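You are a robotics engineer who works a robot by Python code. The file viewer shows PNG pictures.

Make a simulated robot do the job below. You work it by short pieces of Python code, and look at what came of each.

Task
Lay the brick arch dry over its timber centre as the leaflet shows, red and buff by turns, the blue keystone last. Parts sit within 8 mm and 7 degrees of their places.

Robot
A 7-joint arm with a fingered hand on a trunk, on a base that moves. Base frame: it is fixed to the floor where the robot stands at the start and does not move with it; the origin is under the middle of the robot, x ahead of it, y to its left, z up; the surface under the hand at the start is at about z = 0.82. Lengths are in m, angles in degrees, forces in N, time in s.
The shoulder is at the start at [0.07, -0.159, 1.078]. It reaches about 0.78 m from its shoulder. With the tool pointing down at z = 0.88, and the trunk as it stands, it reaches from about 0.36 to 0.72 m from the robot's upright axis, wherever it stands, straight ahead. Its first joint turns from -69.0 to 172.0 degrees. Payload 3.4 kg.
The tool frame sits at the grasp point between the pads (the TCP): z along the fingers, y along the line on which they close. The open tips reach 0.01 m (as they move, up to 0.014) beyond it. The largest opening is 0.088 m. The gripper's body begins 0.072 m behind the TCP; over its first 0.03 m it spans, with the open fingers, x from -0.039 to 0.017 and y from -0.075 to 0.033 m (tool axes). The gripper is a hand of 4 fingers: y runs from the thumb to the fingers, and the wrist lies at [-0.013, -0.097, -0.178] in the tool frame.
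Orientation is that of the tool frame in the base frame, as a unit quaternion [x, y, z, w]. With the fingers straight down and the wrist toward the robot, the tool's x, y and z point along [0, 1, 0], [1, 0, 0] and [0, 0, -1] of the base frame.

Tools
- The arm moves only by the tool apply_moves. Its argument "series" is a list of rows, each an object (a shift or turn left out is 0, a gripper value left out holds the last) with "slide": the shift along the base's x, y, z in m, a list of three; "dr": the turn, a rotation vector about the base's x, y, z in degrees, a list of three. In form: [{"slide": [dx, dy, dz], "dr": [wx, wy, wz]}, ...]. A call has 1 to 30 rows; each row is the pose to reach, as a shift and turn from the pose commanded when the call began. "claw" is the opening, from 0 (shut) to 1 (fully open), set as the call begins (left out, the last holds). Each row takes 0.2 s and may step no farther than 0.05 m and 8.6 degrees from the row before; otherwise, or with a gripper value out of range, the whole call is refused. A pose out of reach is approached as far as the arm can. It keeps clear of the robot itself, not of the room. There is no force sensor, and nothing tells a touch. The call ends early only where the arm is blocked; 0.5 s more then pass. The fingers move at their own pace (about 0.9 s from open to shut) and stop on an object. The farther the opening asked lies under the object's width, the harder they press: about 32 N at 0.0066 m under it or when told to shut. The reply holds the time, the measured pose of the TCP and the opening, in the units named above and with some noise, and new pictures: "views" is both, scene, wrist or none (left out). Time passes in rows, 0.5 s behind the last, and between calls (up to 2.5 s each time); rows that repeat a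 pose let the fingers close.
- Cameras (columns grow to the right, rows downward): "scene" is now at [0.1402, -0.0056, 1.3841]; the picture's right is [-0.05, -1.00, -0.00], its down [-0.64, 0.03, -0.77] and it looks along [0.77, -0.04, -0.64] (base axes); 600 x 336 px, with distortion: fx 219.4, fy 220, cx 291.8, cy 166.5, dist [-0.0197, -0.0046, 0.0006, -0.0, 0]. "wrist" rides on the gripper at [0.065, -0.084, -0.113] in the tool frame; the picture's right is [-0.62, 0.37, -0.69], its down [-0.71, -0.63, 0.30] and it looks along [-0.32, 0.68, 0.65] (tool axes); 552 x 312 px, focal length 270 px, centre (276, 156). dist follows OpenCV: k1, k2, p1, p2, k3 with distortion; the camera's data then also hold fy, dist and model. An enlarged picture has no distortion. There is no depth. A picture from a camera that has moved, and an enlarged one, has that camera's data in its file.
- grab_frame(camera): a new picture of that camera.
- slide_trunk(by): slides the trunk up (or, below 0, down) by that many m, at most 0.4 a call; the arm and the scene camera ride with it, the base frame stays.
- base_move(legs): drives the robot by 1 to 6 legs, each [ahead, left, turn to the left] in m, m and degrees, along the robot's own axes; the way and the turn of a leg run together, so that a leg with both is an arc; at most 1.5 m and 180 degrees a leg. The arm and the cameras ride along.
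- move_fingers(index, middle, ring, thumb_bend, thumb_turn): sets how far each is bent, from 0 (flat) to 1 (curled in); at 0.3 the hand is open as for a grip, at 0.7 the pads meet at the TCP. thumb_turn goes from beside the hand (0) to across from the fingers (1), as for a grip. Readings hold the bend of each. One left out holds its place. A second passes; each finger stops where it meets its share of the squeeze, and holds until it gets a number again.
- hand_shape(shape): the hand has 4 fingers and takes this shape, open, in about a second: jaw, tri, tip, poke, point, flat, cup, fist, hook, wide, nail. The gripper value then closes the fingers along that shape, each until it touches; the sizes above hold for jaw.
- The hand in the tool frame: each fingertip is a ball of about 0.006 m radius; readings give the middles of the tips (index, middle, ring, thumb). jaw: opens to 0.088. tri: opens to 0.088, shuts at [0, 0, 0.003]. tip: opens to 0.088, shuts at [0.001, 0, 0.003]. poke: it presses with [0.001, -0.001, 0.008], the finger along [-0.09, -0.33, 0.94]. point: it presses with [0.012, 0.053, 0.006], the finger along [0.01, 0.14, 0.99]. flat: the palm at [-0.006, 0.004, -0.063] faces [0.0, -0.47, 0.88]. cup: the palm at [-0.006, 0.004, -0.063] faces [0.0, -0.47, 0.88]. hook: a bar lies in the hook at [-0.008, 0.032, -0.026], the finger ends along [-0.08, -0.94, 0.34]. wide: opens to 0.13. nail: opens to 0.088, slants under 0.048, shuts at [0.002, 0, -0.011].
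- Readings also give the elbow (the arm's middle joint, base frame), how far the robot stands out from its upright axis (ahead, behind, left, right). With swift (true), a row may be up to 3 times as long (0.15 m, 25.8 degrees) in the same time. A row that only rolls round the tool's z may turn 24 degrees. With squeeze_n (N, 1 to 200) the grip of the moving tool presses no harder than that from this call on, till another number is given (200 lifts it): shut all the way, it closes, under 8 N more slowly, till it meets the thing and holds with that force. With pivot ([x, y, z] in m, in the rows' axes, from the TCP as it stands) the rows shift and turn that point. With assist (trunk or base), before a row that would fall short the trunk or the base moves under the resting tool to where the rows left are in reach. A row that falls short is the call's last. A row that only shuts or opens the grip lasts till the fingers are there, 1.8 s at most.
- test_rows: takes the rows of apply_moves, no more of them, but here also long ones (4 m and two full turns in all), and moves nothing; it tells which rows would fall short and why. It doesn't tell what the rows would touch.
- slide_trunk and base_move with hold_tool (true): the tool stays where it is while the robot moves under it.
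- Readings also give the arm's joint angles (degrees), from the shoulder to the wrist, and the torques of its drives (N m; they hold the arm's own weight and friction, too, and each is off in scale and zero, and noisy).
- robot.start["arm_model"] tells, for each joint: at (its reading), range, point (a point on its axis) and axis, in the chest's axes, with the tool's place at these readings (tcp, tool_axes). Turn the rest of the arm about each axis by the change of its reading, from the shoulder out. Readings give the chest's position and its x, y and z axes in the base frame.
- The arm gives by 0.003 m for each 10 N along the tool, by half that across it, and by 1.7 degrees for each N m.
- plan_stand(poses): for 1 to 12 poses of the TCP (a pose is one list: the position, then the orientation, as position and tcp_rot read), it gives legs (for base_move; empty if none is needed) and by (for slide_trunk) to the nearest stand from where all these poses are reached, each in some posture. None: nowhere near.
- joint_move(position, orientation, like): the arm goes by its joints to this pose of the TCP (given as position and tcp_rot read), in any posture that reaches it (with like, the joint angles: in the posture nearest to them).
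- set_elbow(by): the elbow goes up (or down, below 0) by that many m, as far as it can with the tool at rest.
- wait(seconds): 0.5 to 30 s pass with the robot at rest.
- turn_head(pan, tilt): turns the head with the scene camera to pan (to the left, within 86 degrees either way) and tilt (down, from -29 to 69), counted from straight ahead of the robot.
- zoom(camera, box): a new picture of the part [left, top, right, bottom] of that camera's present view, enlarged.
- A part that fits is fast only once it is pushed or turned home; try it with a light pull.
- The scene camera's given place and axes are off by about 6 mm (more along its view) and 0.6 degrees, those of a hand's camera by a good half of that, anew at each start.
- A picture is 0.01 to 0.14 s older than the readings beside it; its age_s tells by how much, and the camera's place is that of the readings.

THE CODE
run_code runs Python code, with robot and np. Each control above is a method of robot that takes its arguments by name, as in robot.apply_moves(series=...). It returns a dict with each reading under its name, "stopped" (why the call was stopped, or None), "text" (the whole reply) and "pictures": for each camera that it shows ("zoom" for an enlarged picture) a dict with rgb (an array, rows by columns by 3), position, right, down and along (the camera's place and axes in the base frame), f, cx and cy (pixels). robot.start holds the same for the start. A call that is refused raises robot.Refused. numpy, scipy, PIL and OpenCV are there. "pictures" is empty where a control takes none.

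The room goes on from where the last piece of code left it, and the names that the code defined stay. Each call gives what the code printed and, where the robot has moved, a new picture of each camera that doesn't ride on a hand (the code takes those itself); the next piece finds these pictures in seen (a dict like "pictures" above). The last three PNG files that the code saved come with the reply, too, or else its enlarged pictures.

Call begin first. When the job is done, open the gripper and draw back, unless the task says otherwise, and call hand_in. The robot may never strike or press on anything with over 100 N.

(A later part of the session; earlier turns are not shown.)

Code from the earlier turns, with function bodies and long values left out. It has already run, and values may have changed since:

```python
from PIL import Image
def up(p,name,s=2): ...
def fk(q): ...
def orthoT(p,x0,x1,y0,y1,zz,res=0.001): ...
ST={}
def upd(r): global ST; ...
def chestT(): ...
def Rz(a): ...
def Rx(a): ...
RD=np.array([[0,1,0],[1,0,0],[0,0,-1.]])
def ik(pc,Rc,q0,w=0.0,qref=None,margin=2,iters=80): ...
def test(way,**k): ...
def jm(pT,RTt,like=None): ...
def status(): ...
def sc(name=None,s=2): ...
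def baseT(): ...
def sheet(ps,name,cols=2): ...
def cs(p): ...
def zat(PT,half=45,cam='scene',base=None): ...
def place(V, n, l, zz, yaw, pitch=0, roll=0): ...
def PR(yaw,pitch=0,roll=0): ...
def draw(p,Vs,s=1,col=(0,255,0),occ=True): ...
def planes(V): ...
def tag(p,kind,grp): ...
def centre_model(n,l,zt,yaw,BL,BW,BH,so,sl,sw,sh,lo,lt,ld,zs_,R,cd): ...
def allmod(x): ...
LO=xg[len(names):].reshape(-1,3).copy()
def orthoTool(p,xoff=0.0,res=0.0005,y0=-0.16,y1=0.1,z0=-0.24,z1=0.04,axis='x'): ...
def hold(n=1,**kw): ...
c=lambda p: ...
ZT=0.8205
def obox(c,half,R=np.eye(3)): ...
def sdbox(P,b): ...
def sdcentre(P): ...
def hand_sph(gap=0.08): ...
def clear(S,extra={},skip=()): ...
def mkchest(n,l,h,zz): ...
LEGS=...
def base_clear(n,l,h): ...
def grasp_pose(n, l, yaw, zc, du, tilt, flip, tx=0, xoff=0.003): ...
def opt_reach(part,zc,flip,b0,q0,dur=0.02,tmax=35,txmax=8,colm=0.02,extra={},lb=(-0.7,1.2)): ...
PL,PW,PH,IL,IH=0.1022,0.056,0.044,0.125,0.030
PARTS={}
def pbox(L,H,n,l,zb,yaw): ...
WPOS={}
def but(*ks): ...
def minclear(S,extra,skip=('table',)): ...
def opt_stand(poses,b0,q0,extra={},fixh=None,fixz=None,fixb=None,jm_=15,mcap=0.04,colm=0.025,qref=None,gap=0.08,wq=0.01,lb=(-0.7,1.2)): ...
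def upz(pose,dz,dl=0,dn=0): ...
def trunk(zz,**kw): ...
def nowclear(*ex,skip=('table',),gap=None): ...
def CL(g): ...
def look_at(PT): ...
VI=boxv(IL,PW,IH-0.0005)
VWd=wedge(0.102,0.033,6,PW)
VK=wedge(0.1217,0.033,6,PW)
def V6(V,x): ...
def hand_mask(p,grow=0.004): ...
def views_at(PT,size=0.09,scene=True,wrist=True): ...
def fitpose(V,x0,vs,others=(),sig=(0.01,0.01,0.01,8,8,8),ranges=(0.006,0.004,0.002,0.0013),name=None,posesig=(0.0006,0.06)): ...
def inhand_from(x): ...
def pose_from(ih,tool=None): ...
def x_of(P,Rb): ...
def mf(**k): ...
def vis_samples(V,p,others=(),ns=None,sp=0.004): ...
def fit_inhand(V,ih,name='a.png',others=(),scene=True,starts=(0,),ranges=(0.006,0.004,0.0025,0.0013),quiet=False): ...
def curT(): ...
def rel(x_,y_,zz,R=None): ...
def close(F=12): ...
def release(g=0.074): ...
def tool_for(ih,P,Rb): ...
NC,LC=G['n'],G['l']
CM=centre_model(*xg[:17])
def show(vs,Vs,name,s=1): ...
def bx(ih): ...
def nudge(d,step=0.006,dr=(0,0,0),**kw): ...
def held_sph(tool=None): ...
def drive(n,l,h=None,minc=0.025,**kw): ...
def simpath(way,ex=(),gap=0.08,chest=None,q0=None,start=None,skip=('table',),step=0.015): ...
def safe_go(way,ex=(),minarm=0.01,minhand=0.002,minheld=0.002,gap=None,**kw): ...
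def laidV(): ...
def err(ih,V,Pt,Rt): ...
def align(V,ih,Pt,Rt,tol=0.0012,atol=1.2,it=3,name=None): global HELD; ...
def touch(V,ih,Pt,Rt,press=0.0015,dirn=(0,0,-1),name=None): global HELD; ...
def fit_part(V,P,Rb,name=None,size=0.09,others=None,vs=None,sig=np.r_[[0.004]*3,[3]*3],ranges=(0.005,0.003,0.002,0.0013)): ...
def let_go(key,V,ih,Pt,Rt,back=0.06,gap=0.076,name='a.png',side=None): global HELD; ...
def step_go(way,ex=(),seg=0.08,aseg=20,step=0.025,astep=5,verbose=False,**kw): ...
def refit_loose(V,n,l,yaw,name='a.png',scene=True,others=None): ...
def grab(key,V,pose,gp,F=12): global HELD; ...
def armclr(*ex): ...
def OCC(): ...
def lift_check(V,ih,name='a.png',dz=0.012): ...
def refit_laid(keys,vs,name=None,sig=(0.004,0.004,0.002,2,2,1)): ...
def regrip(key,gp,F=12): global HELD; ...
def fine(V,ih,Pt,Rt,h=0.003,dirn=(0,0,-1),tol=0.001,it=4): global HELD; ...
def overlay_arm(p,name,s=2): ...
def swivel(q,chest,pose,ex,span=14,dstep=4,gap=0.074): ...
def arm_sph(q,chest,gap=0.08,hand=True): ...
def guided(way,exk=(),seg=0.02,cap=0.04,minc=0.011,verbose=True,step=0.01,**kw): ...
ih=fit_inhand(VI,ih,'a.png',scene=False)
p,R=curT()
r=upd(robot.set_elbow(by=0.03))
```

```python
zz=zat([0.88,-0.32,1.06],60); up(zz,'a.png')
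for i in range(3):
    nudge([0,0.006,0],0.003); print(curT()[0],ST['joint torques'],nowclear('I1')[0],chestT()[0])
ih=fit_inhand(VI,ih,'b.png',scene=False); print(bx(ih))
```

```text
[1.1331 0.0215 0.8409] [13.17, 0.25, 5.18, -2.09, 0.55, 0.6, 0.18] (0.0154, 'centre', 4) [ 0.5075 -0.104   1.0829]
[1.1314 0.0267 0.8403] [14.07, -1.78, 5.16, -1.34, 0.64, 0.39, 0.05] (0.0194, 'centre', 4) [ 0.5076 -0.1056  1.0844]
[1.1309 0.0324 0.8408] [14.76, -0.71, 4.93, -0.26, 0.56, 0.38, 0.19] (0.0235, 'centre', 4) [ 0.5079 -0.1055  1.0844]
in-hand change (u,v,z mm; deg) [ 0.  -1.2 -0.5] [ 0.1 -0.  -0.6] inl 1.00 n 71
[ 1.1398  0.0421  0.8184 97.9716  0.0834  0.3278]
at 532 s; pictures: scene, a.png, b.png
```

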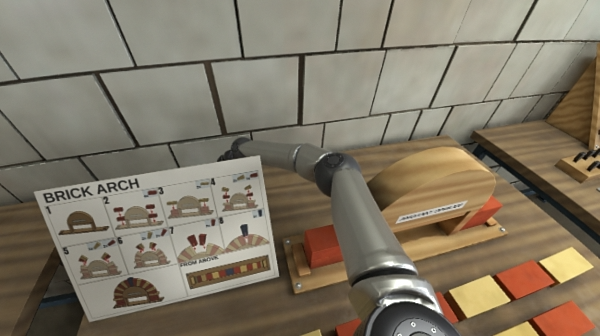

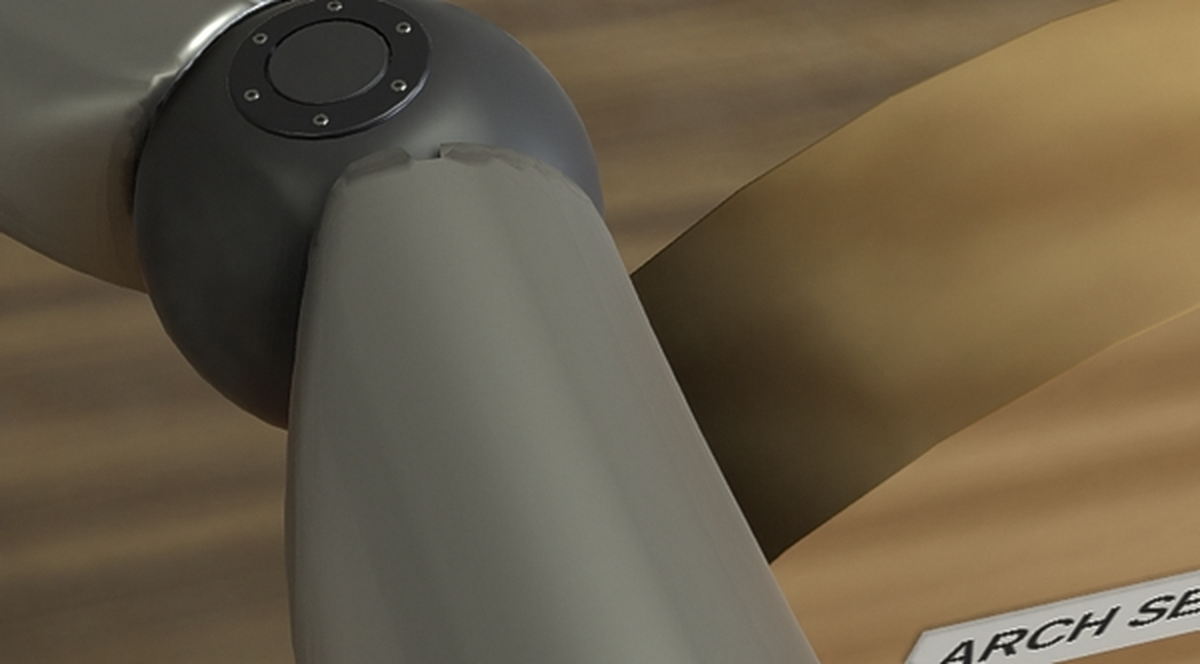

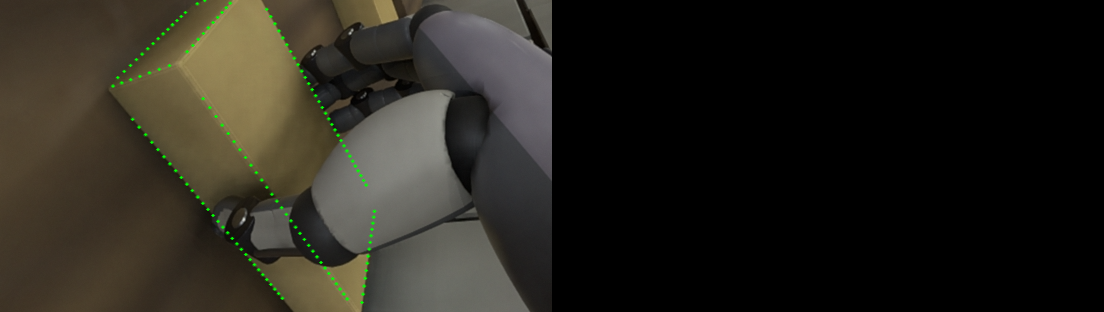

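```python
def arm_sph(q,chest,gap=0.08,hand=True):
    cp,cR=chest; p,R,pts,axs=fk(q); P=pts@cR.T+cp; p=cR@p+cp; R=cR@R; S=[]; a3=cR@axs[2]
    for t,r_ in zip((0.0,0.07,0.12,0.165),(0.052,0.052,0.05,0.046)): S.append(list(P[2]+a3*t)+[r_])
    S.append(list(P[3])+[0.052])
    S.append(list(P[1])+[0.055]); S.append(list((P[3]+P[4])/2)+[0.042])
    for t in np.linspace(0,0.9,13): S.append(list(P[4]+(P[5]-P[4])*t)+[0.038-0.011*t])
    S=np.array(S)
    if hand: H=hand_sph(gap); H[4,3]=0.022; S=np.vstack([S,np.c_[H[:,:3]@R.T+p,H[:,3]]])
    return S
ch=(np.array([0.5077,-0.1015,1.0838]),chestT()[1]); print('at the touch',minclear(arm_sph([90.7,37.2,71.4,61.8,-36.2,-45.5,-83.3],ch)[:26],but('I1')))
print(armclr('I1')); overlay_arm(cs(sc()),'a.png')
r=upd(robot.set_elbow(by=0.03)); status(); print(armclr('I1'),ST['joint torques'])
```

```text
at the touch (0.0062, 'centre', 3)
{'leaf': (0.041, 11), 'gus1': (0.044, 24), 'table': (0.009, 50), 'centre': (0.013, 3)}
tcp [1.1308 0.0324 0.8407] rotvec vs RD [ -1.  -16.6  98.3] gap 0.0548 q [90.5, 34.3, 71.2, 59.5, -35.9, -45.1, -82.5] chest [ 0.508  -0.1054  1.0844] hd 20.6 elbow [ 0.9027 -0.2666  1.0757]
{'leaf': (0.041, 11), 'gus1': (0.044, 24), 'table': (0.01, 50), 'centre': (0.013, 3)} [14.21, -1.5, 5.26, -0.91, 0.72, 0.15, 0.16]
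at 532 s; pictures: scene, a.png
```

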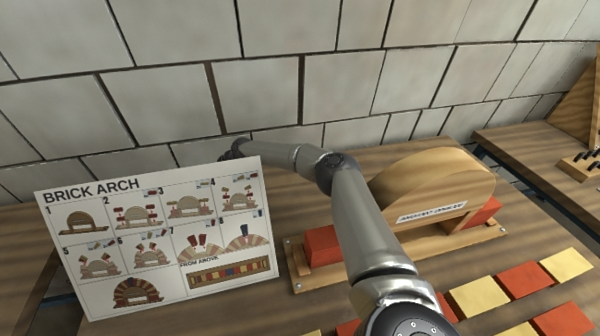

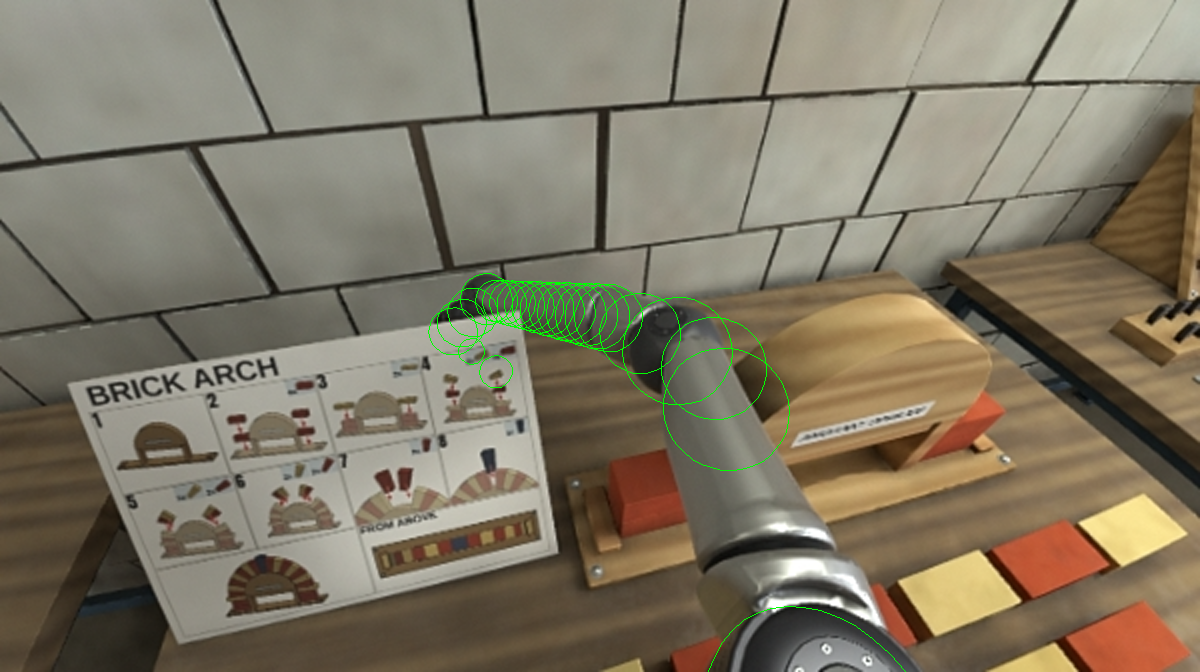

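```python
def arm_sph(q,chest,gap=0.08,hand=True):
    cp,cR=chest; p,R,pts,axs=fk(q); P=pts@cR.T+cp; p=cR@p+cp; R=cR@R; S=[]; a3=cR@axs[2]
    for t,r_ in zip((0.0,0.07,0.12,0.165),(0.056,0.056,0.056,0.053)): S.append(list(P[2]+a3*t)+[r_])
    S.append(list(P[3])+[0.062])
    S.append(list(P[1])+[0.055]); S.append(list((P[3]+P[4])/2)+[0.046])
    for t in np.linspace(0,0.9,13): S.append(list(P[4]+(P[5]-P[4])*t)+[0.04-0.011*t])
    S=np.array(S)
    if hand: H=hand_sph(gap); H[4,3]=0.024; S=np.vstack([S,np.c_[H[:,:3]@R.T+p,H[:,3]]])
    return S
nudge([0,0,0.001]); print(armclr('I1'))
for i in range(2):
    upd(robot.slide_trunk(by=0.025,hold_tool=True)); status(); print(armclr('I1'),ST['joint torques'])
r=upd(robot.set_elbow(by=0.012)); status(); print(armclr('I1'),ST['joint torques'])
```

```text
{'leaf': (0.039, 11), 'gus1': (0.042, 24), 'table': (0.009, 50), 'centre': (0.006, 3)}
tcp [1.1306 0.033  0.8405] rotvec vs RD [ -0.9 -16.7  98.4] gap 0.0534 q [87.2, 33.3, 72.2, 57.5, -35.6, -44.3, -85.0] chest [ 0.5078 -0.1054  1.1076] hd 20.6 elbow [ 0.9051 -0.2644  1.0846]
{'leaf': (0.035, 11), 'gus1': (0.042, 24), 'table': (0.009, 50), 'centre': (0.016, 3)} [14.53, -0.7, 4.77, -1.37, 0.48, 0.0, 0.29]
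tcp [1.1307 0.033  0.8406] rotvec vs RD [ -1.  -16.7  98.3] gap 0.0526 q [83.9, 31.9, 72.7, 54.6, -34.3, -43.5, -88.3] chest [ 0.5077 -0.1063  1.1311] hd 20.6 elbow [ 0.9038 -0.2553  1.0965]
{'leaf': (0.033, 11), 'gus1': (0.042, 24), 'table': (0.008, 50), 'centre': (0.027, 3)} [14.79, 0.41, 4.21, -0.22, 0.4, -0.03, 0.19]
tcp [1.1304 0.0329 0.8409] rotvec vs RD [ -1.  -16.7  98.4] gap 0.0541 q [84.4, 31.2, 70.0, 53.9, -30.8, -42.7, -90.5] chest [ 0.5081 -0.1066  1.1375] hd 20.6 elbow [ 0.9062 -0.2548  1.1039]
{'leaf': (0.031, 11), 'gus1': (0.043, 24), 'table': (0.008, 50), 'centre': (0.033, 4)} [15.07, -1.01, 4.8, -1.11, 0.63, 0.13, 0.12]
at 535 s; pictures: scene
```

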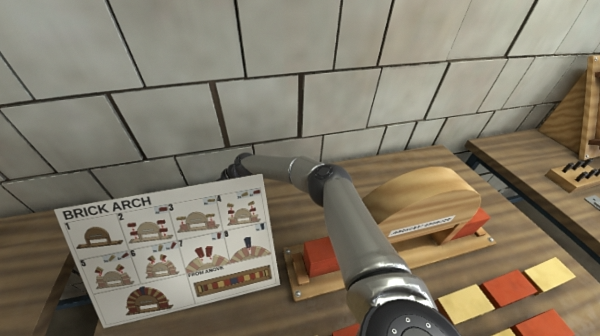

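```python
def clr2():
    S=arm_sph(ST['joint angles'],chestT(),ST['finger_gap']); c=clear(S[:26],{}); return float(c['centre'].min()),float(c['leaf'].min())
for i in range(10):
    for j in range(3):
        cc,cl=clr2()
        if cc<0.036 and cl>0.03:
            if chestT()[0][2]<1.185: upd(robot.slide_trunk(by=0.02,hold_tool=True))
            else: upd(robot.set_elbow(by=0.02))
    p,R=curT(); s=simpath([(p+[0,-0.015,0],R)],['I1'],0.056)
    if s['arm'][0]<0.018: print('stop',s); break
    nudge([0,-0.015,0.8408-p[2]],0.006); print(curT()[0],np.round(clr2(),3),'ez %.3f cz %.3f'%(ST['elbow'][2],chestT()[0][2]),ST['joint torques'][:4],ST['finger_gap'])
ih=fit_inhand(VI,ih,'a.png',scene=False); print(bx(ih)); status()
```

```text
[1.131  0.0191 0.8409] [0.035 0.036] ez 1.114 cz 1.159 [14.42, 0.21, 4.42, -1.45] 0.0543
[1.1312 0.0037 0.8428] [0.036 0.043] ez 1.121 cz 1.177 [15.4, 1.59, 4.39, -0.99] 0.0535
[ 1.1315 -0.0109  0.8414] [0.029 0.052] ez 1.126 cz 1.177 [12.37, 1.79, 3.35, -2.27] 0.0535
[ 1.131  -0.024   0.8401] [0.033 0.06 ] ez 1.131 cz 1.197 [12.48, 2.65, 3.24, -1.85] 0.0538
[ 1.1306 -0.0386  0.8413] [0.04  0.067] ez 1.143 cz 1.199 [12.94, 2.61, 2.7, -1.99] 0.0547
[ 1.13   -0.0543  0.8402] [0.034 0.079] ez 1.145 cz 1.199 [11.79, 3.45, 2.49, -2.46] 0.0547
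[ 1.1304 -0.0708  0.8398] [0.054 0.084] ez 1.167 cz 1.198 [12.68, 1.67, 2.08, -2.63] 0.0548
[ 1.1302 -0.086   0.8405] [0.047 0.097] ez 1.166 cz 1.197 [13.75, 1.38, 3.33, -2.72] 0.0533
[ 1.1311 -0.0987  0.8416] [0.042 0.108] ez 1.167 cz 1.197 [13.23, 1.45, 2.91, -2.72] 0.0533
[ 1.1319 -0.1146  0.841 ] [0.037 0.12 ] ez 1.168 cz 1.197 [12.59, 1.58, 2.57, -2.62] 0.0533
in-hand change (u,v,z mm; deg) [-0.2  0.8  0.1] [ 0.2 -0.   0.5] inl 1.00 n 72
[ 1.1406 -0.1041  0.8187 98.551   0.2814  0.5548]
tcp [ 1.1319 -0.1146  0.841 ] rotvec vs RD [ -1.1 -16.8  98.4] gap 0.0533 q [87.2, 41.7, 45.4, 53.5, 2.5, -48.1, -122.3] chest [ 0.5087 -0.1059  1.1974] hd 20.6 elbow [ 0.8944 -0.3091  1.1682]
at 551 s; pictures: scene, a.png
```

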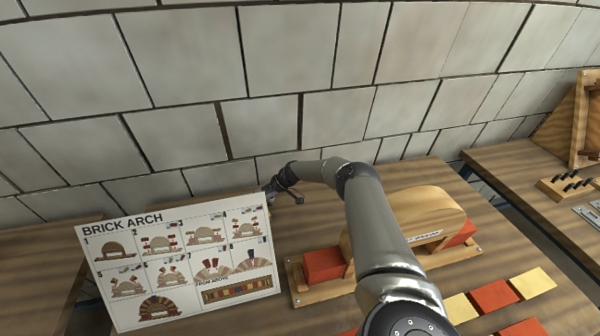

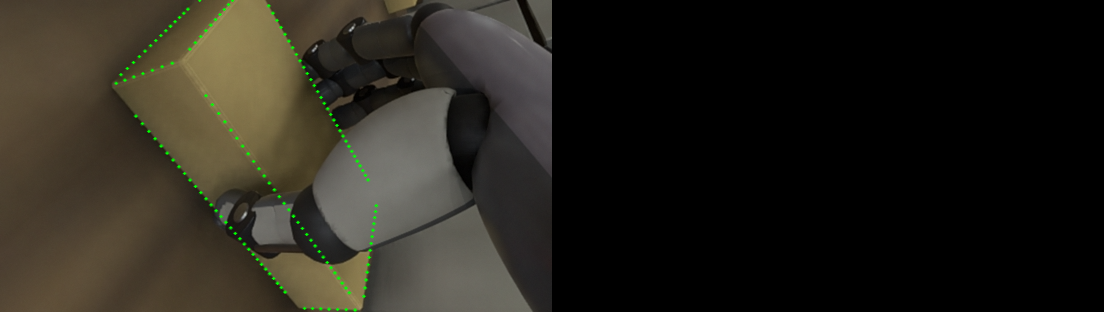

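```python
release(0.078); x=bx(ih); LO[5]=x[[0,1,3]]; PARTS['I1']=pbox(IL,IH,LO[5][0],LO[5][1],ZT,LO[5][2])
nudge([0,0.008,0.012]); upd(robot.set_elbow(by=0.03)); print(armclr('I1'))
gpI=dict(zc=ZT+0.0145,du=0.0,tilt=-9,flip=False,tx=0,xoff=0.004)
g=grasp_pose(*LO[5],**gpI); safe_go([(g[0]+[0,0,0.012],g[1],0.01)],['I1'],astep=3)
LO[5]=refit_loose(VI,*LO[5],scene=False,name='b.png')
ih=grab('I1',VI,LO[5],gpI)
way=[tool_for(ih,[1.14,-0.12,0.92],PR(98)),tool_for(ih,[1.13,-0.19,1.02],PR(80)),tool_for(ih,[1.08,-0.25,1.12],PR(35)),tool_for(ih,[1.02,-0.24,1.16],PR(10))]
print(test(way)); print(simpath(way,[],0.056))
```

```text
{'table': (0.018, 50)}
refit d [-0.0019 -0.0015 -0.0005  0.0563] inl 0.99 n 99
at grip (0.0758, 'leaf', 11, [1.134, -0.107, 0.837]) (0.084, 'gus1b', 14, [1.132, -0.108, 0.851]) [-0.      0.0009 -0.0008]
closed 0.0502 [[0.0051, 0.0302, 0.003], [-0.0088, 0.0304, 0.0037], [-0.0228, 0.0316, 0.0004], [0.0003, -0.0327, 0.0032]]
in-hand change (u,v,z mm; deg) [-0.1 -0.1 -1.2] [-0.3  0.7 -1.2] inl 0.99 n 96
lifted [ 1.139  -0.1079  0.8307 97.2741 -0.6365 -0.3912] 0.0502
every row is in reach
fingertips at the last pose, as now bent (base frame): [[1.072, 0.014, 1.174], [1.078, 0.002, 1.177], [1.083, -0.011, 1.182], [1.015, -0.015, 1.175]]
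{'e': 0.0004, 'jm': 2, 'arm': (0.0852, 'leaf', 13, [1.135, -0.109, 0.861]), 'hand': (0.0896, 'gus1b', 14, [1.135, -0.109, 0.861]), 'held': (0.0642, 'gus1b', 6, [1.135, -0.109, 0.861]), 'q': [168.0, -21.0, -37.0, 122.0, 58.0, -32.0, -64.0]}
at 562 s; pictures: scene, b.png, a.png
```

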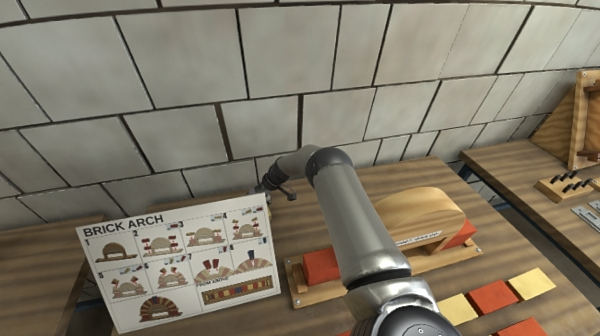

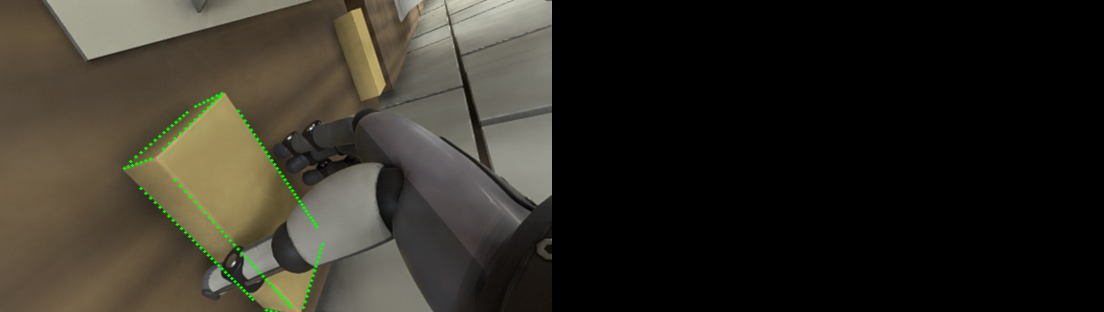

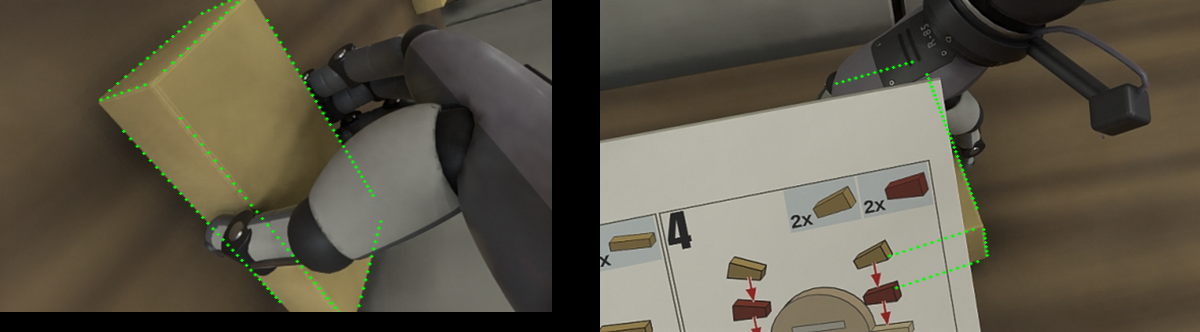

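```python
step_go([tool_for(ih,[1.14,-0.12,0.92],PR(98)),tool_for(ih,[1.12,-0.17,1.04],PR(90)),tool_for(ih,[1.09,-0.17,1.15],PR(80))]); status()
upd(robot.set_elbow(by=-0.07)); status(); print(armclr())
```

```text
least arm clearance on the way (0.0969, 'leaf', 24)
tcp [ 1.0857 -0.171   1.167 ] rotvec vs RD [-8.  -6.9 81.2] gap 0.051 q [159.8, 22.4, -11.7, 88.5, 23.8, -54.1, -97.5] chest [ 0.5069 -0.1068  1.2037] hd 20.6 elbow [ 0.7735 -0.2933  1.435 ]
tcp [ 1.0856 -0.1705  1.1672] rotvec vs RD [-8.  -6.9 81.2] gap 0.0506 q [158.1, 49.9, 17.3, 88.6, -24.9, -54.2, -64.7] chest [ 0.5069 -0.1069  1.204 ] hd 20.6 elbow [ 0.7881 -0.3913  1.3644]
{}
at 571 s; pictures: scene
```

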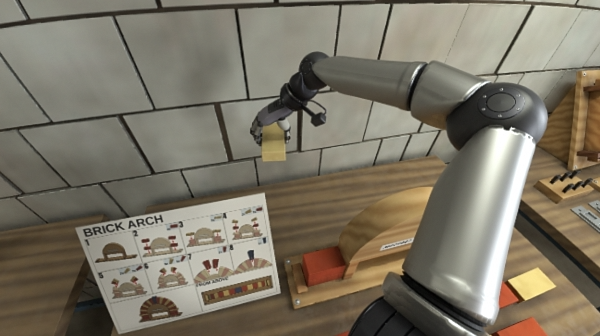

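```python
print(drive(0.21,-0.13))
safe_go([tool_for(ih,[0.73,-0.06,1.10],PR(45)),tool_for(ih,[0.71,-0.02,1.02],PR(20))],step=0.03,astep=6)
print(drive(0.21,-0.13,0)); print(drive(0.22,-0.20,0)); trunk(1.15,hold_tool=True); status()
look_at([NC,LC+0.21,0.93]); ih=fit_inhand(VI,ih,'a.png',starts=(0,-8,8)); HELD=(VI,ih); print(bx(ih))
b=cs(sc()); ZZ=[zat([0.63,l,0.85],70,base=b) for l in (-0.05,)]+[zat([NC,LC+0.21,0.9],50,base=b)]
Vs=[place(VK if k=='F1' else VWd,n,l,ZT,yw) for k,(n,l,yw) in WPOS.items()]
sheet([draw(ZZ[0],Vs),draw(ZZ[1],laidV()+CM)],'b.png')
```

```text
[ 0.2157 -0.1284 20.4798]
[ 0.2106 -0.131  -0.1254]
[ 0.2185 -0.2003 -0.1366]
tcp [ 0.7183 -0.2703  1.0382] rotvec vs RD [-9.8 -0.6  0.6] gap 0.0506 q [145.6, 23.0, 39.1, 115.4, -93.6, -51.2, 79.9] chest [ 0.2186 -0.2014  1.1507] hd -0.1 elbow [ 0.4545 -0.4544  1.356 ]
in-hand change (u,v,z mm; deg) [-0.4 -0.2  0.2] [1.  0.9 1. ] inl 0.89 n 148
[ 0.7179 -0.2751  1.0212  0.4284 -0.7021  0.9608]
at 583 s; pictures: scene, a.png, b.png
```

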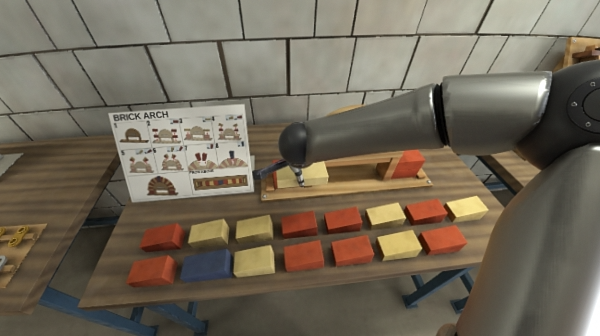

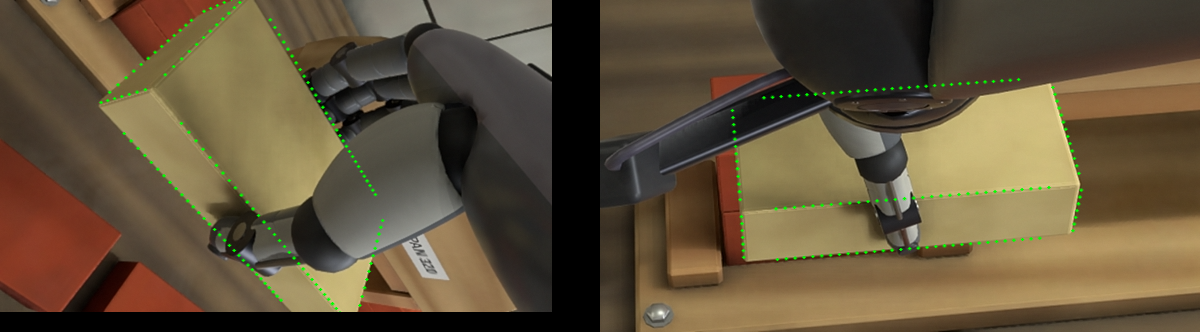

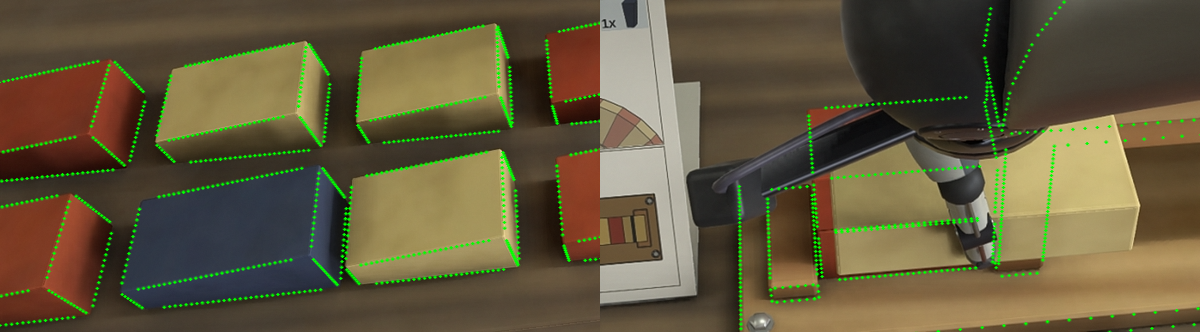

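```python
Pt=np.array([NC+0.0003,LC+0.2235,0.926]); Rt=PR(0.07)
print(safe_go([tool_for(ih,[0.76,LC+0.24,0.98],PR(0)),tool_for(ih,[NC,LC+0.238,0.96],PR(0)),tool_for(ih,Pt+[0,0.008,0.015],Rt)],step=0.02))
ih,e=align(VI,ih,Pt+[0,0.004,0.006],Rt,tol=0.002)
ih=fine(VI,ih,Pt+[0,0.0007,0],Rt,h=0.002); ih,e=touch(VI,ih,Pt,Rt,press=0.0015,name='b.png')
assert abs(e[2])<0.002 and np.abs(e).max()<0.003
let_go('LI',VI,ih,Pt,Rt,side=[0,0.008,0.055])
```

```text
{'e': 0.0002, 'jm': 27, 'arm': (0.079, 'centre', 23, [0.864, -0.229, 0.958]), 'hand': (0.0231, 'LP1', 12, [0.864, -0.229, 0.958]), 'held': (0.0088, 'centre', 25, [0.864, -0.229, 0.958]), 'q': [115.0, 6.0, 42.0, 69.0, -88.0, -47.0, 62.0]}
 align [-1.3 -0.4 -0.6] [1.5 0.5 0.6] inl 0.89 n 157
 align [ 1.9 -1.4 -0.5] [ 0.7  0.2 -0. ] inl 0.93 n 159
 fine [-0.1  1.6 -0.3] [ 0.5 -0.  -0.9] inl 0.96 n 154
 fine [ 0.   1.1 -0.4] [ 0.4 -0.  -0.9] inl 0.96 n 154
 fine [-0.8 -0.9  1.3] [ 0.5 -0.4 -0.7] inl 0.84 n 153
 fine [ 1.3 -0.5 -1. ] [-0.7 -0.1 -0.9] inl 0.97 n 157
 touch [-1.5 -0.2  1.2] [-0.1 -0.4 -0.9] dtq [-2.   0.6 -0.5  1.6  0.4 -0.3 -0.1] inl 0.89 n 150
LI laid: err mm [ 0.2  0.1 -1.7] deg [ 0.4  0.3 -1.3] inl 0.80 n 220
at 594 s; pictures: scene, b.png, a.png
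```

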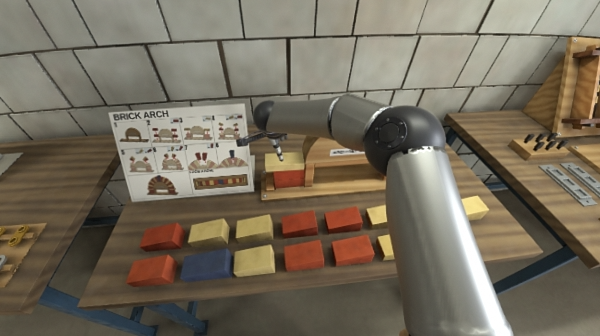

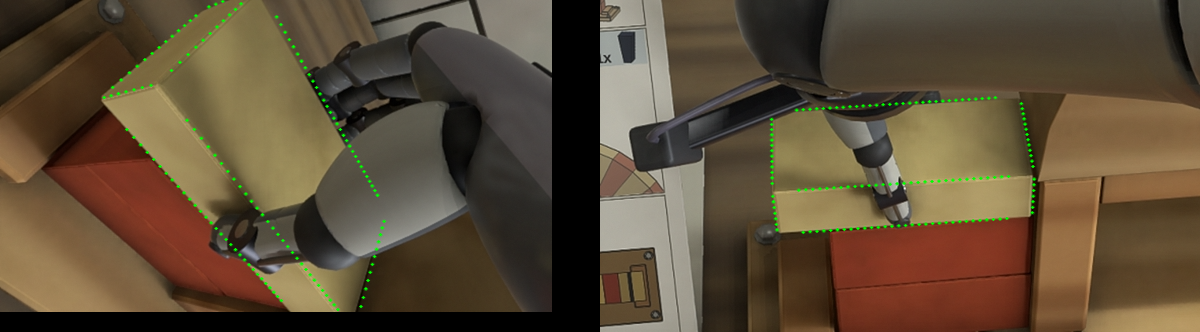

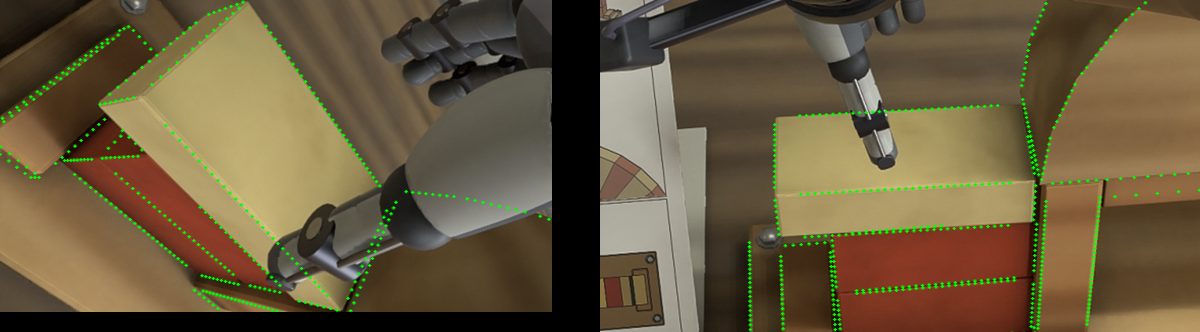

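```python
safe_go([([0.76,-0.24,1.08],Rx(-5)@RD),([0.68,-0.28,1.24],RD)])
print(drive(0.0,-0.2,0)); print(drive(0.0,0.75,0)); status()
upd(robot.turn_head(pan=0,tilt=60)); s1=cs(sc('a.png'))
Image.fromarray(orthoT(s1,0.4,1.4,0.0,1.4,0.0,0.0014)).save('b.png')
upd(robot.turn_head(pan=-5,tilt=40)); s2=cs(sc())
Image.fromarray(orthoT(s2,0.4,1.4,0.0,1.4,ZT,0.0014)).save('c.png')
```

```text
[-0.006  -0.1994 -0.0073]
[-0.0023  0.7457  0.5222]
tcp [0.4578 0.6731 1.2439] rotvec vs RD [-0.2 -0.   0.8] gap 0.0775 q [156.7, 37.6, 59.6, 101.7, -69.0, -75.3, 54.8] chest [-0.0023  0.7457  1.1498] hd 0.5 elbow [0.1765 0.4403 1.3605]
at 606 s; pictures: scene, a.png, b.png, c.png
```

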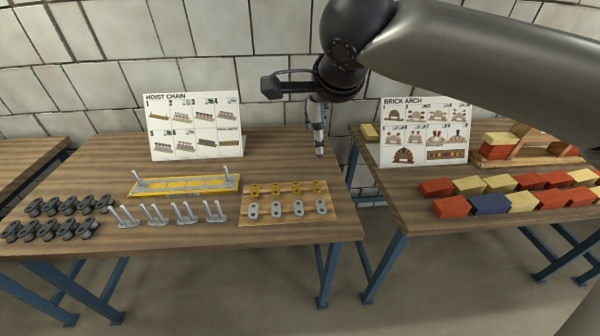

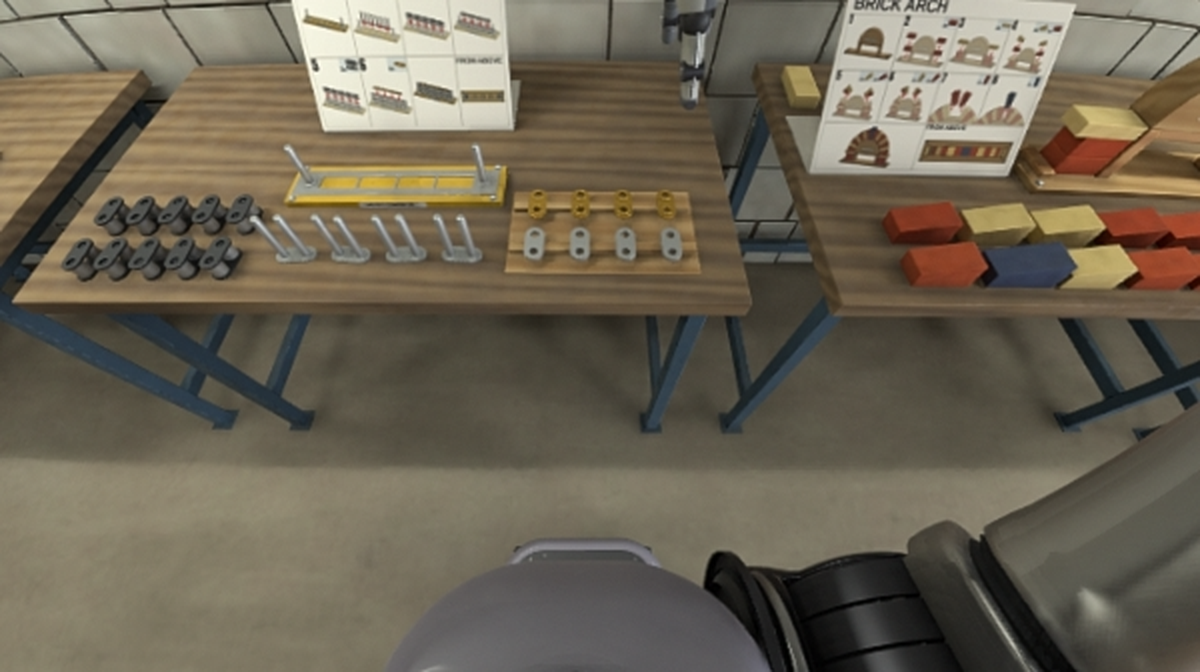

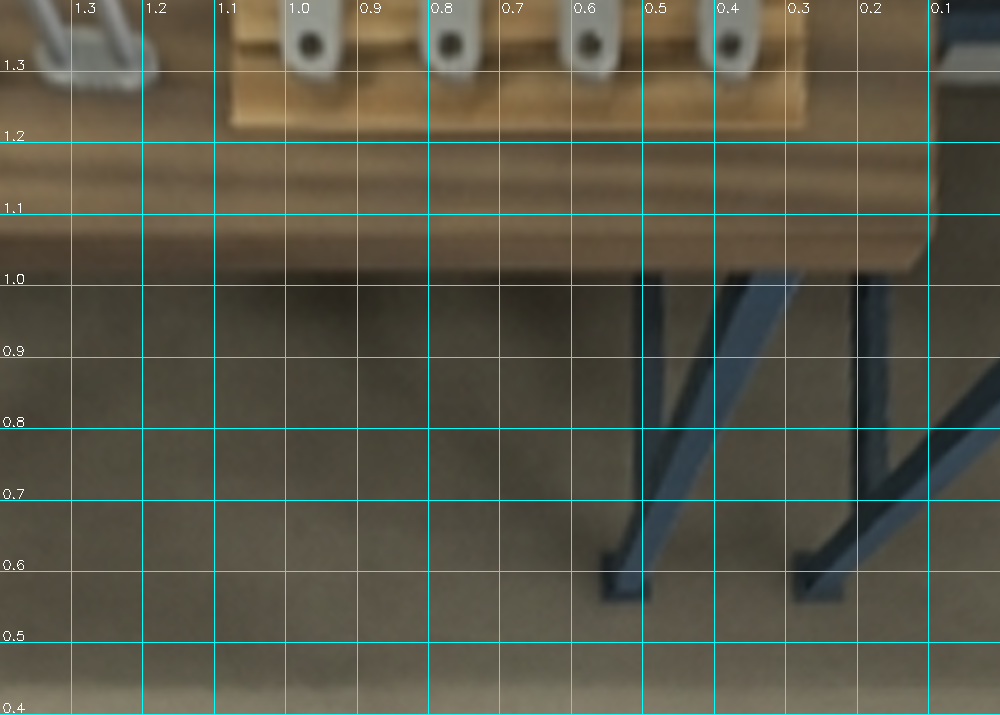

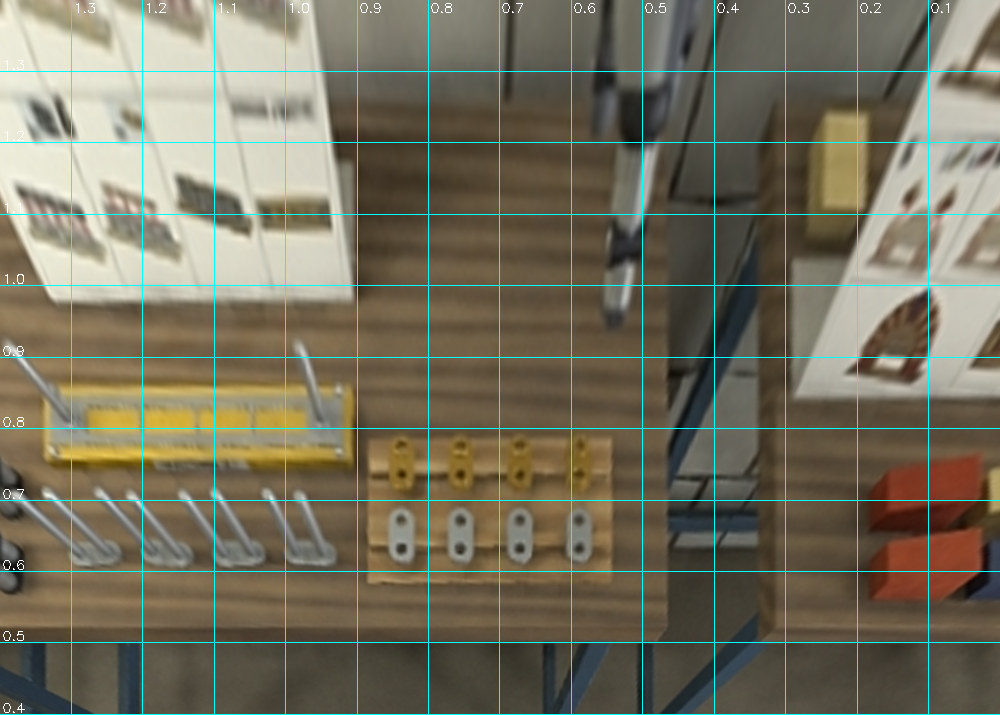

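```python
LEGS[1]=obox([0.593,0.525,0],[0.035,0.035,1])
ex={}
for tilt,du,tx in [(10,0,0),(20,0,0),(28,0,0),(20,0,-4),(28,0,-4),(20,-0.03,0)]:
    g=grasp_pose(*LO[4],ZT+0.017,du,-tilt,True,tx,0.004); o=opt_stand([g,upz(g,0.06,0.01)],(0.53,0.82,5,1.12),[90,30,0,35,0,-50,60],ex,jm_=10,mcap=0.035,lb=(0.5,1.2)); S=arm_sph(o['Q'][0],mkchest(*o['b']))
    print(tilt,du,tx,o['ok'],o['b'],o['m'],o['Q'].tolist(),{k:(round(float(v.min()),3),int(v.argmin())) for k,v in clear(S,ex).items() if v.min()<0.045},np.round(base_clear(*o['b'][:3]),3))
```

```text
10 0 0 True [0.543 0.809 4.079 1.06 ] 0.035 [[102.0, 32.0, -27.0, 31.0, -13.0, -45.0, 75.0], [113.0, 29.0, -30.0, 38.0, -15.0, -48.0, 73.0]] {'table': (0.01, 46)} [0.025 0.02 ]
20 0 0 True [ 0.544  0.831 -3.67   1.06 ] 0.035 [[100.0, 26.0, -25.0, 31.0, -9.0, -36.0, 77.0], [111.0, 23.0, -28.0, 39.0, -10.0, -38.0, 76.0]] {'table': (0.003, 46)} [0.025 0.02 ]
28 0 0 True [ 0.538  0.844 -6.498  1.06 ] 0.035 [[99.0, 25.0, -24.0, 32.0, -7.0, -28.0, 79.0], [111.0, 22.0, -27.0, 41.0, -8.0, -29.0, 78.0]] {'gus2': (0.036, 36), 'table': (-0.002, 46)} [0.025 0.02 ]
20 0 -4 True [ 0.543  0.837 -3.942  1.06 ] 0.035 [[99.0, 24.0, -29.0, 31.0, -10.0, -35.0, 82.0], [110.0, 21.0, -31.0, 40.0, -11.0, -36.0, 80.0]] {'table': (0.01, 46)} [0.025 0.025]
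28 0 -4 False [  0.569   0.996 -13.821   1.143] 0.035 [[93.0, 33.0, -16.0, 25.0, -11.0, -27.0, 62.0], [112.0, 33.0, -22.0, 46.0, -15.0, -22.0, 64.0]] {'leaf': (0.024, 23), 'gus2': (0.016, 47)} [-0.021  0.149]
20 -0.03 0 True [ 0.536  0.85  -7.751  1.06 ] 0.0328 [[100.0, 24.0, -23.0, 31.0, -9.0, -35.0, 75.0], [111.0, 21.0, -26.0, 40.0, -11.0, -37.0, 74.0]] {'gus2': (0.026, 37), 'table': (0.002, 46)} [0.025 0.02 ]
at 606 s; pictures: none, as the robot has not moved
```

```python
ch=mkchest(0.54,0.818,2,1.085); print(base_clear(0.54,0.818,2))
for tilt,du,tx in [(10,0,0),(14,-0.004,-3),(16,-0.004,-4),(18,-0.004,-4)]:
    g=grasp_pose(*LO[4],ZT+0.017,du,-tilt,True,tx,0.004); q,e=ik(ch[1].T@(g[0]-ch[0]),ch[1].T@g[1],[102,32,-27,31,-13,-45,75]); S=arm_sph(q,ch)
    print(tilt,du,tx,q.round(0),round(e,4),{k:(round(float(v.min()),3),int(v.argmin())) for k,v in clear(S,ex).items() if v.min()<0.06})
gpI=dict(zc=ZT+0.0165,du=-0.003,tilt=-15,flip=True,tx=-3,xoff=0.004)
g=grasp_pose(*LO[4],**gpI)
way=[([0.60,0.60,1.2],Rz(-50)@RD)]; print(test(way),simpath(way))
```

```text
(np.float64(0.03212816002175606), np.float64(0.022858930497761762))
10 0 0 [ 88.  34. -21.  11. -10. -52.  73.] 0.004 {'table': (0.008, 46)}
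14 -0.004 -3 [ 99.  29. -28.  34. -13. -37.  82.] 0.0001 {'gus2': (0.056, 37), 'table': (0.009, 46)}
16 -0.004 -4 [101.  27. -30.  39. -14. -32.  85.] 0.0 {'gus2': (0.054, 37), 'table': (0.009, 46)}
18 -0.004 -4 [102.  27. -31.  43. -14. -29.  86.] 0.0 {'gus2': (0.052, 37), 'table': (0.008, 46)}
every row is in reach
fingertips at the last pose, as now bent (base frame): [[0.49, 0.697, 1.195], [0.482, 0.686, 1.196], [0.473, 0.675, 1.199], [0.416, 0.747, 1.196]] {'e': 0.0001, 'jm': 14, 'arm': (0.3867, 'npins', 24, [0.6, 0.6, 1.2]), 'hand': (0.3255, 'ntab', 20, [0.6, 0.6, 1.2]), 'held': (1,), 'q': [139.0, 15.0, 44.0, 62.0, -73.0, -85.0, 80.0]}
at 606 s; pictures: scene
```

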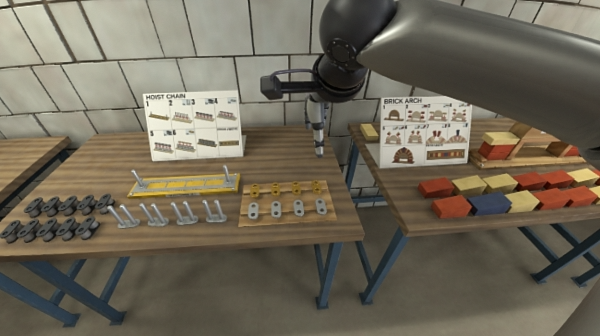

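```python
gpI=dict(zc=ZT+0.0165,du=-0.003,tilt=-17,flip=True,tx=-4,xoff=0.004)
g=grasp_pose(*LO[4],**gpI)
hold(1,claw=CL(0.078))
jm([0.55,0.40,1.25],Rz(-1.5)@g[1],[135,25,-20,60,-10,-60,85]); status()
print(drive(0.25,0.83,2)); print(drive(0.47,0.824,2)); print(drive(0.525,0.82)); b=baseT(); print(b,base_clear(*b)); status()
```

```text
tcp [0.5508 0.4015 1.2499] rotvec vs RD [  9.9 -16.7 -93.5] gap 0.0787 q [154.9, -0.8, -17.3, 68.1, -32.1, -68.3, 93.6] chest [-0.003   0.7472  1.1513] hd 0.5 elbow [0.2126 0.5856 1.3917]
[0.2531 0.8302 2.0815]
[0.4682 0.8234 2.0759]
[0.5239 0.8203 2.0648]
[0.5239 0.8203 2.0648] (np.float64(0.04810948986576524), np.float64(0.025339779142743754))
tcp [1.0861 0.4902 1.2489] rotvec vs RD [ 10.  -16.5 -92. ] gap 0.0787 q [154.9, -0.8, -17.2, 68.2, -32.2, -68.3, 93.6] chest [0.5239 0.8203 1.1504] hd 2.1 elbow [0.7414 0.6692 1.3899]
at 617 s; pictures: scene
```

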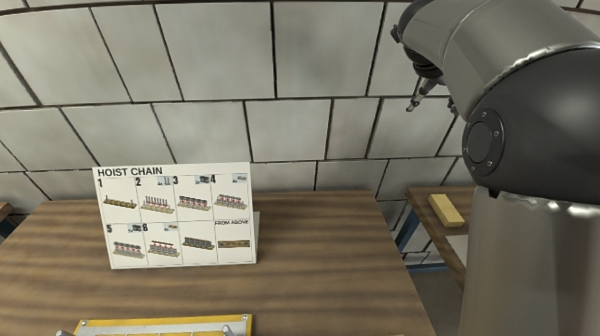

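```python
print(drive(0.539,0.819)); b=baseT(); print(base_clear(*b))
step_go([([1.12,0.40,1.05],g[1])],['I0']); trunk(1.09,hold_tool=True); status(); look_at([1.05,0.35,0.95])
way=[upz(g,0.12,0.06),upz(g,0.05,0.005,-0.012)]
print(test(way+[g])); print(simpath(way+[g],['I0'],0.078))
```

```text
[0.5398 0.8192 2.0634]
(np.float64(0.03224938142177031), np.float64(0.024283872439515672))
least arm clearance on the way (0.1209, 'wall', 24)
tcp [1.1174 0.4013 1.0473] rotvec vs RD [ 10.  -17.  -91.8] gap 0.0787 q [143.1, 6.9, -23.7, 77.0, -37.9, -45.0, 102.0] chest [0.5408 0.8193 1.0926] hd 2.1 elbow [0.8004 0.626  1.2943]
every row is in reach
fingertips at the last pose, as now bent (base frame): [[1.059, 0.44, 0.844], [1.045, 0.438, 0.84], [1.032, 0.435, 0.839], [1.04, 0.529, 0.837]]
{'e': 0.0001, 'jm': 28, 'arm': (0.0568, 'leaf', 20, [1.115, 0.246, 0.891]), 'hand': (0.0436, 'gus2', 11, [1.115, 0.246, 0.891]), 'held': (1,), 'q': [102.0, 33.0, -16.0, 40.0, -37.0, -33.0, 95.0]}
at 625 s; pictures: scene
```

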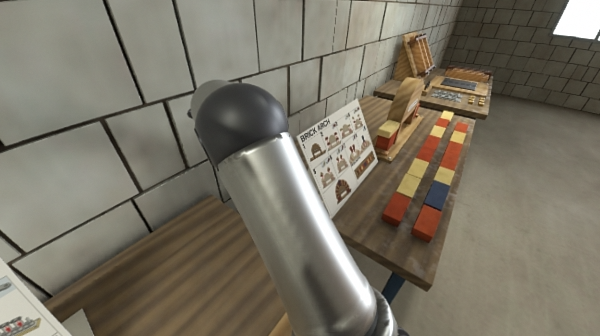

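```python
step_go(way,['I0'],seg=0.05); status(); print(armclr('I0'))
LO[4]=refit_loose(VI,*LO[4],scene=False,name='b.png')
ih=grab('I0',VI,LO[4],gpI); status()
```

```text
least arm clearance on the way (0.0554, 'leaf', 20)
tcp [1.1131 0.246  0.8912] rotvec vs RD [ 10.1 -16.7 -91.9] gap 0.0787 q [115.7, 29.4, -24.0, 52.6, -36.9, -31.0, 94.7] chest [0.5409 0.8189 1.0928] hd 2.1 elbow [0.8447 0.5256 1.1742]
{'gus2': (0.043, 37)}
refit d [-0.0009  0.0017 -0.0004 -0.1643] inl 0.98 n 88
at grip (0.061, 'leaf', 20, [1.115, 0.246, 0.879]) (0.043, 'gus2', 11, [1.115, 0.246, 0.879]) [ 0.0012 -0.0018  0.0007]
closed 0.0501 [[0.0054, 0.0296, 0.0026], [-0.0106, 0.03, 0.0036], [-0.0228, 0.0308, 0.0002], [0.0001, -0.0337, 0.0023]]
in-hand change (u,v,z mm; deg) [ 1.4 -0.7 -1.4] [ 0.8 -0.4 -0.6] inl 1.00 n 68
lifted [ 1.1287  0.2419  0.8313 87.1541 -0.0757  0.4484] 0.0504
tcp [1.1286 0.241  0.854 ] rotvec vs RD [  9.4 -16.6 -92. ] gap 0.0504 q [104.6, 31.3, -19.5, 40.9, -34.0, -33.4, 93.2] chest [0.5396 0.8177 1.0935] hd 2.1 elbow [0.8542 0.5191 1.1234]
at 636 s; pictures: scene, b.png, a.png
```

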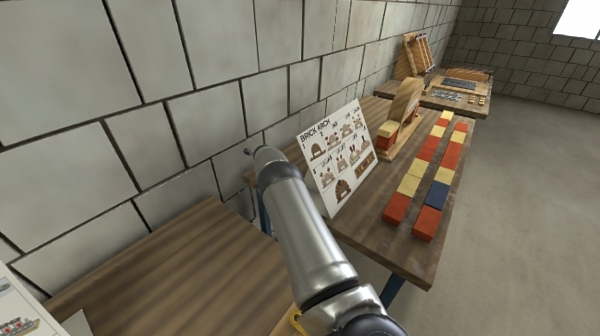

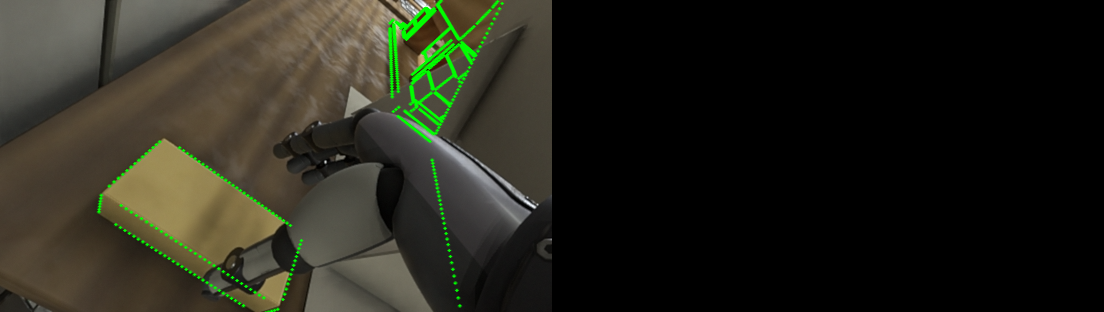

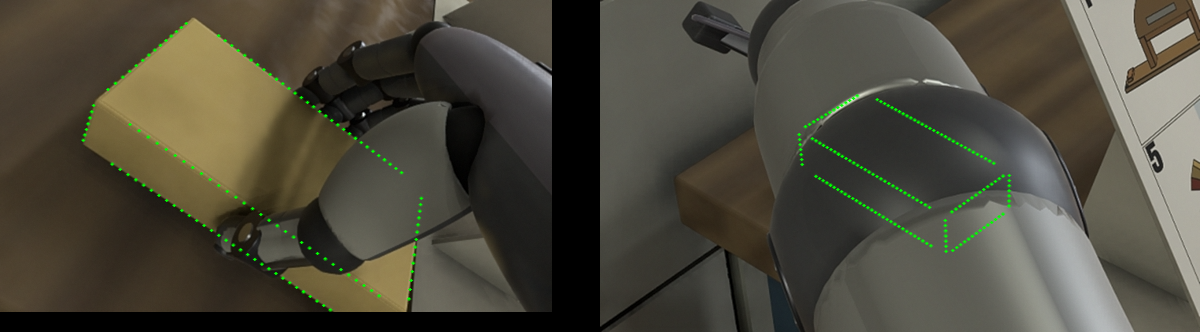

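```python
ih=(ih[0],ih[1]@Rz(180)); HELD=(VI,ih); print(bx(ih))
step_go([tool_for(ih,[1.13,0.27,0.89],PR(-93)),tool_for(ih,[1.12,0.40,0.98],PR(-90)),tool_for(ih,[1.08,0.50,1.02],PR(-80))],seg=0.06)
print(drive(0.16,0.83)); trunk(1.16,hold_tool=True)
way=[tool_for(ih,[0.70,0.55,1.04],PR(-40)),tool_for(ih,[0.67,0.66,1.04],PR(2))]
print(safe_go(way,step=0.03,astep=6)); status()
ih=fit_inhand(VI,ih,'a.png',scene=False,starts=(0,-8,8)); HELD=(VI,ih)
```

```text
[  1.1287   0.2419   0.8313 -92.8459   0.0757  -0.4484]
least arm clearance on the way (0.0742, 'leaf', 20)
Traceback (most recent call last):
  File "code111", line 4, in <module>
    print(drive(0.16,0.83)); trunk(1.16,hold_tool=True)
          ~~~~~^^^^^^^^^^^
  File "code64", line 16, in drive
    return _drive(n,l,h,**kw)
  File "code38", line 6, in drive
    if w[0]<0.012 or w[1]<0.008: raise RuntimeError('base path too tight %s'%w)
                                 ^^^^^^^^^^^^^^^^^^^^^^^^^^^^^^^^^^^^^^^^^^^^^^
RuntimeError: base path too tight [0.0327 0.0071]
at 643 s; pictures: scene
```

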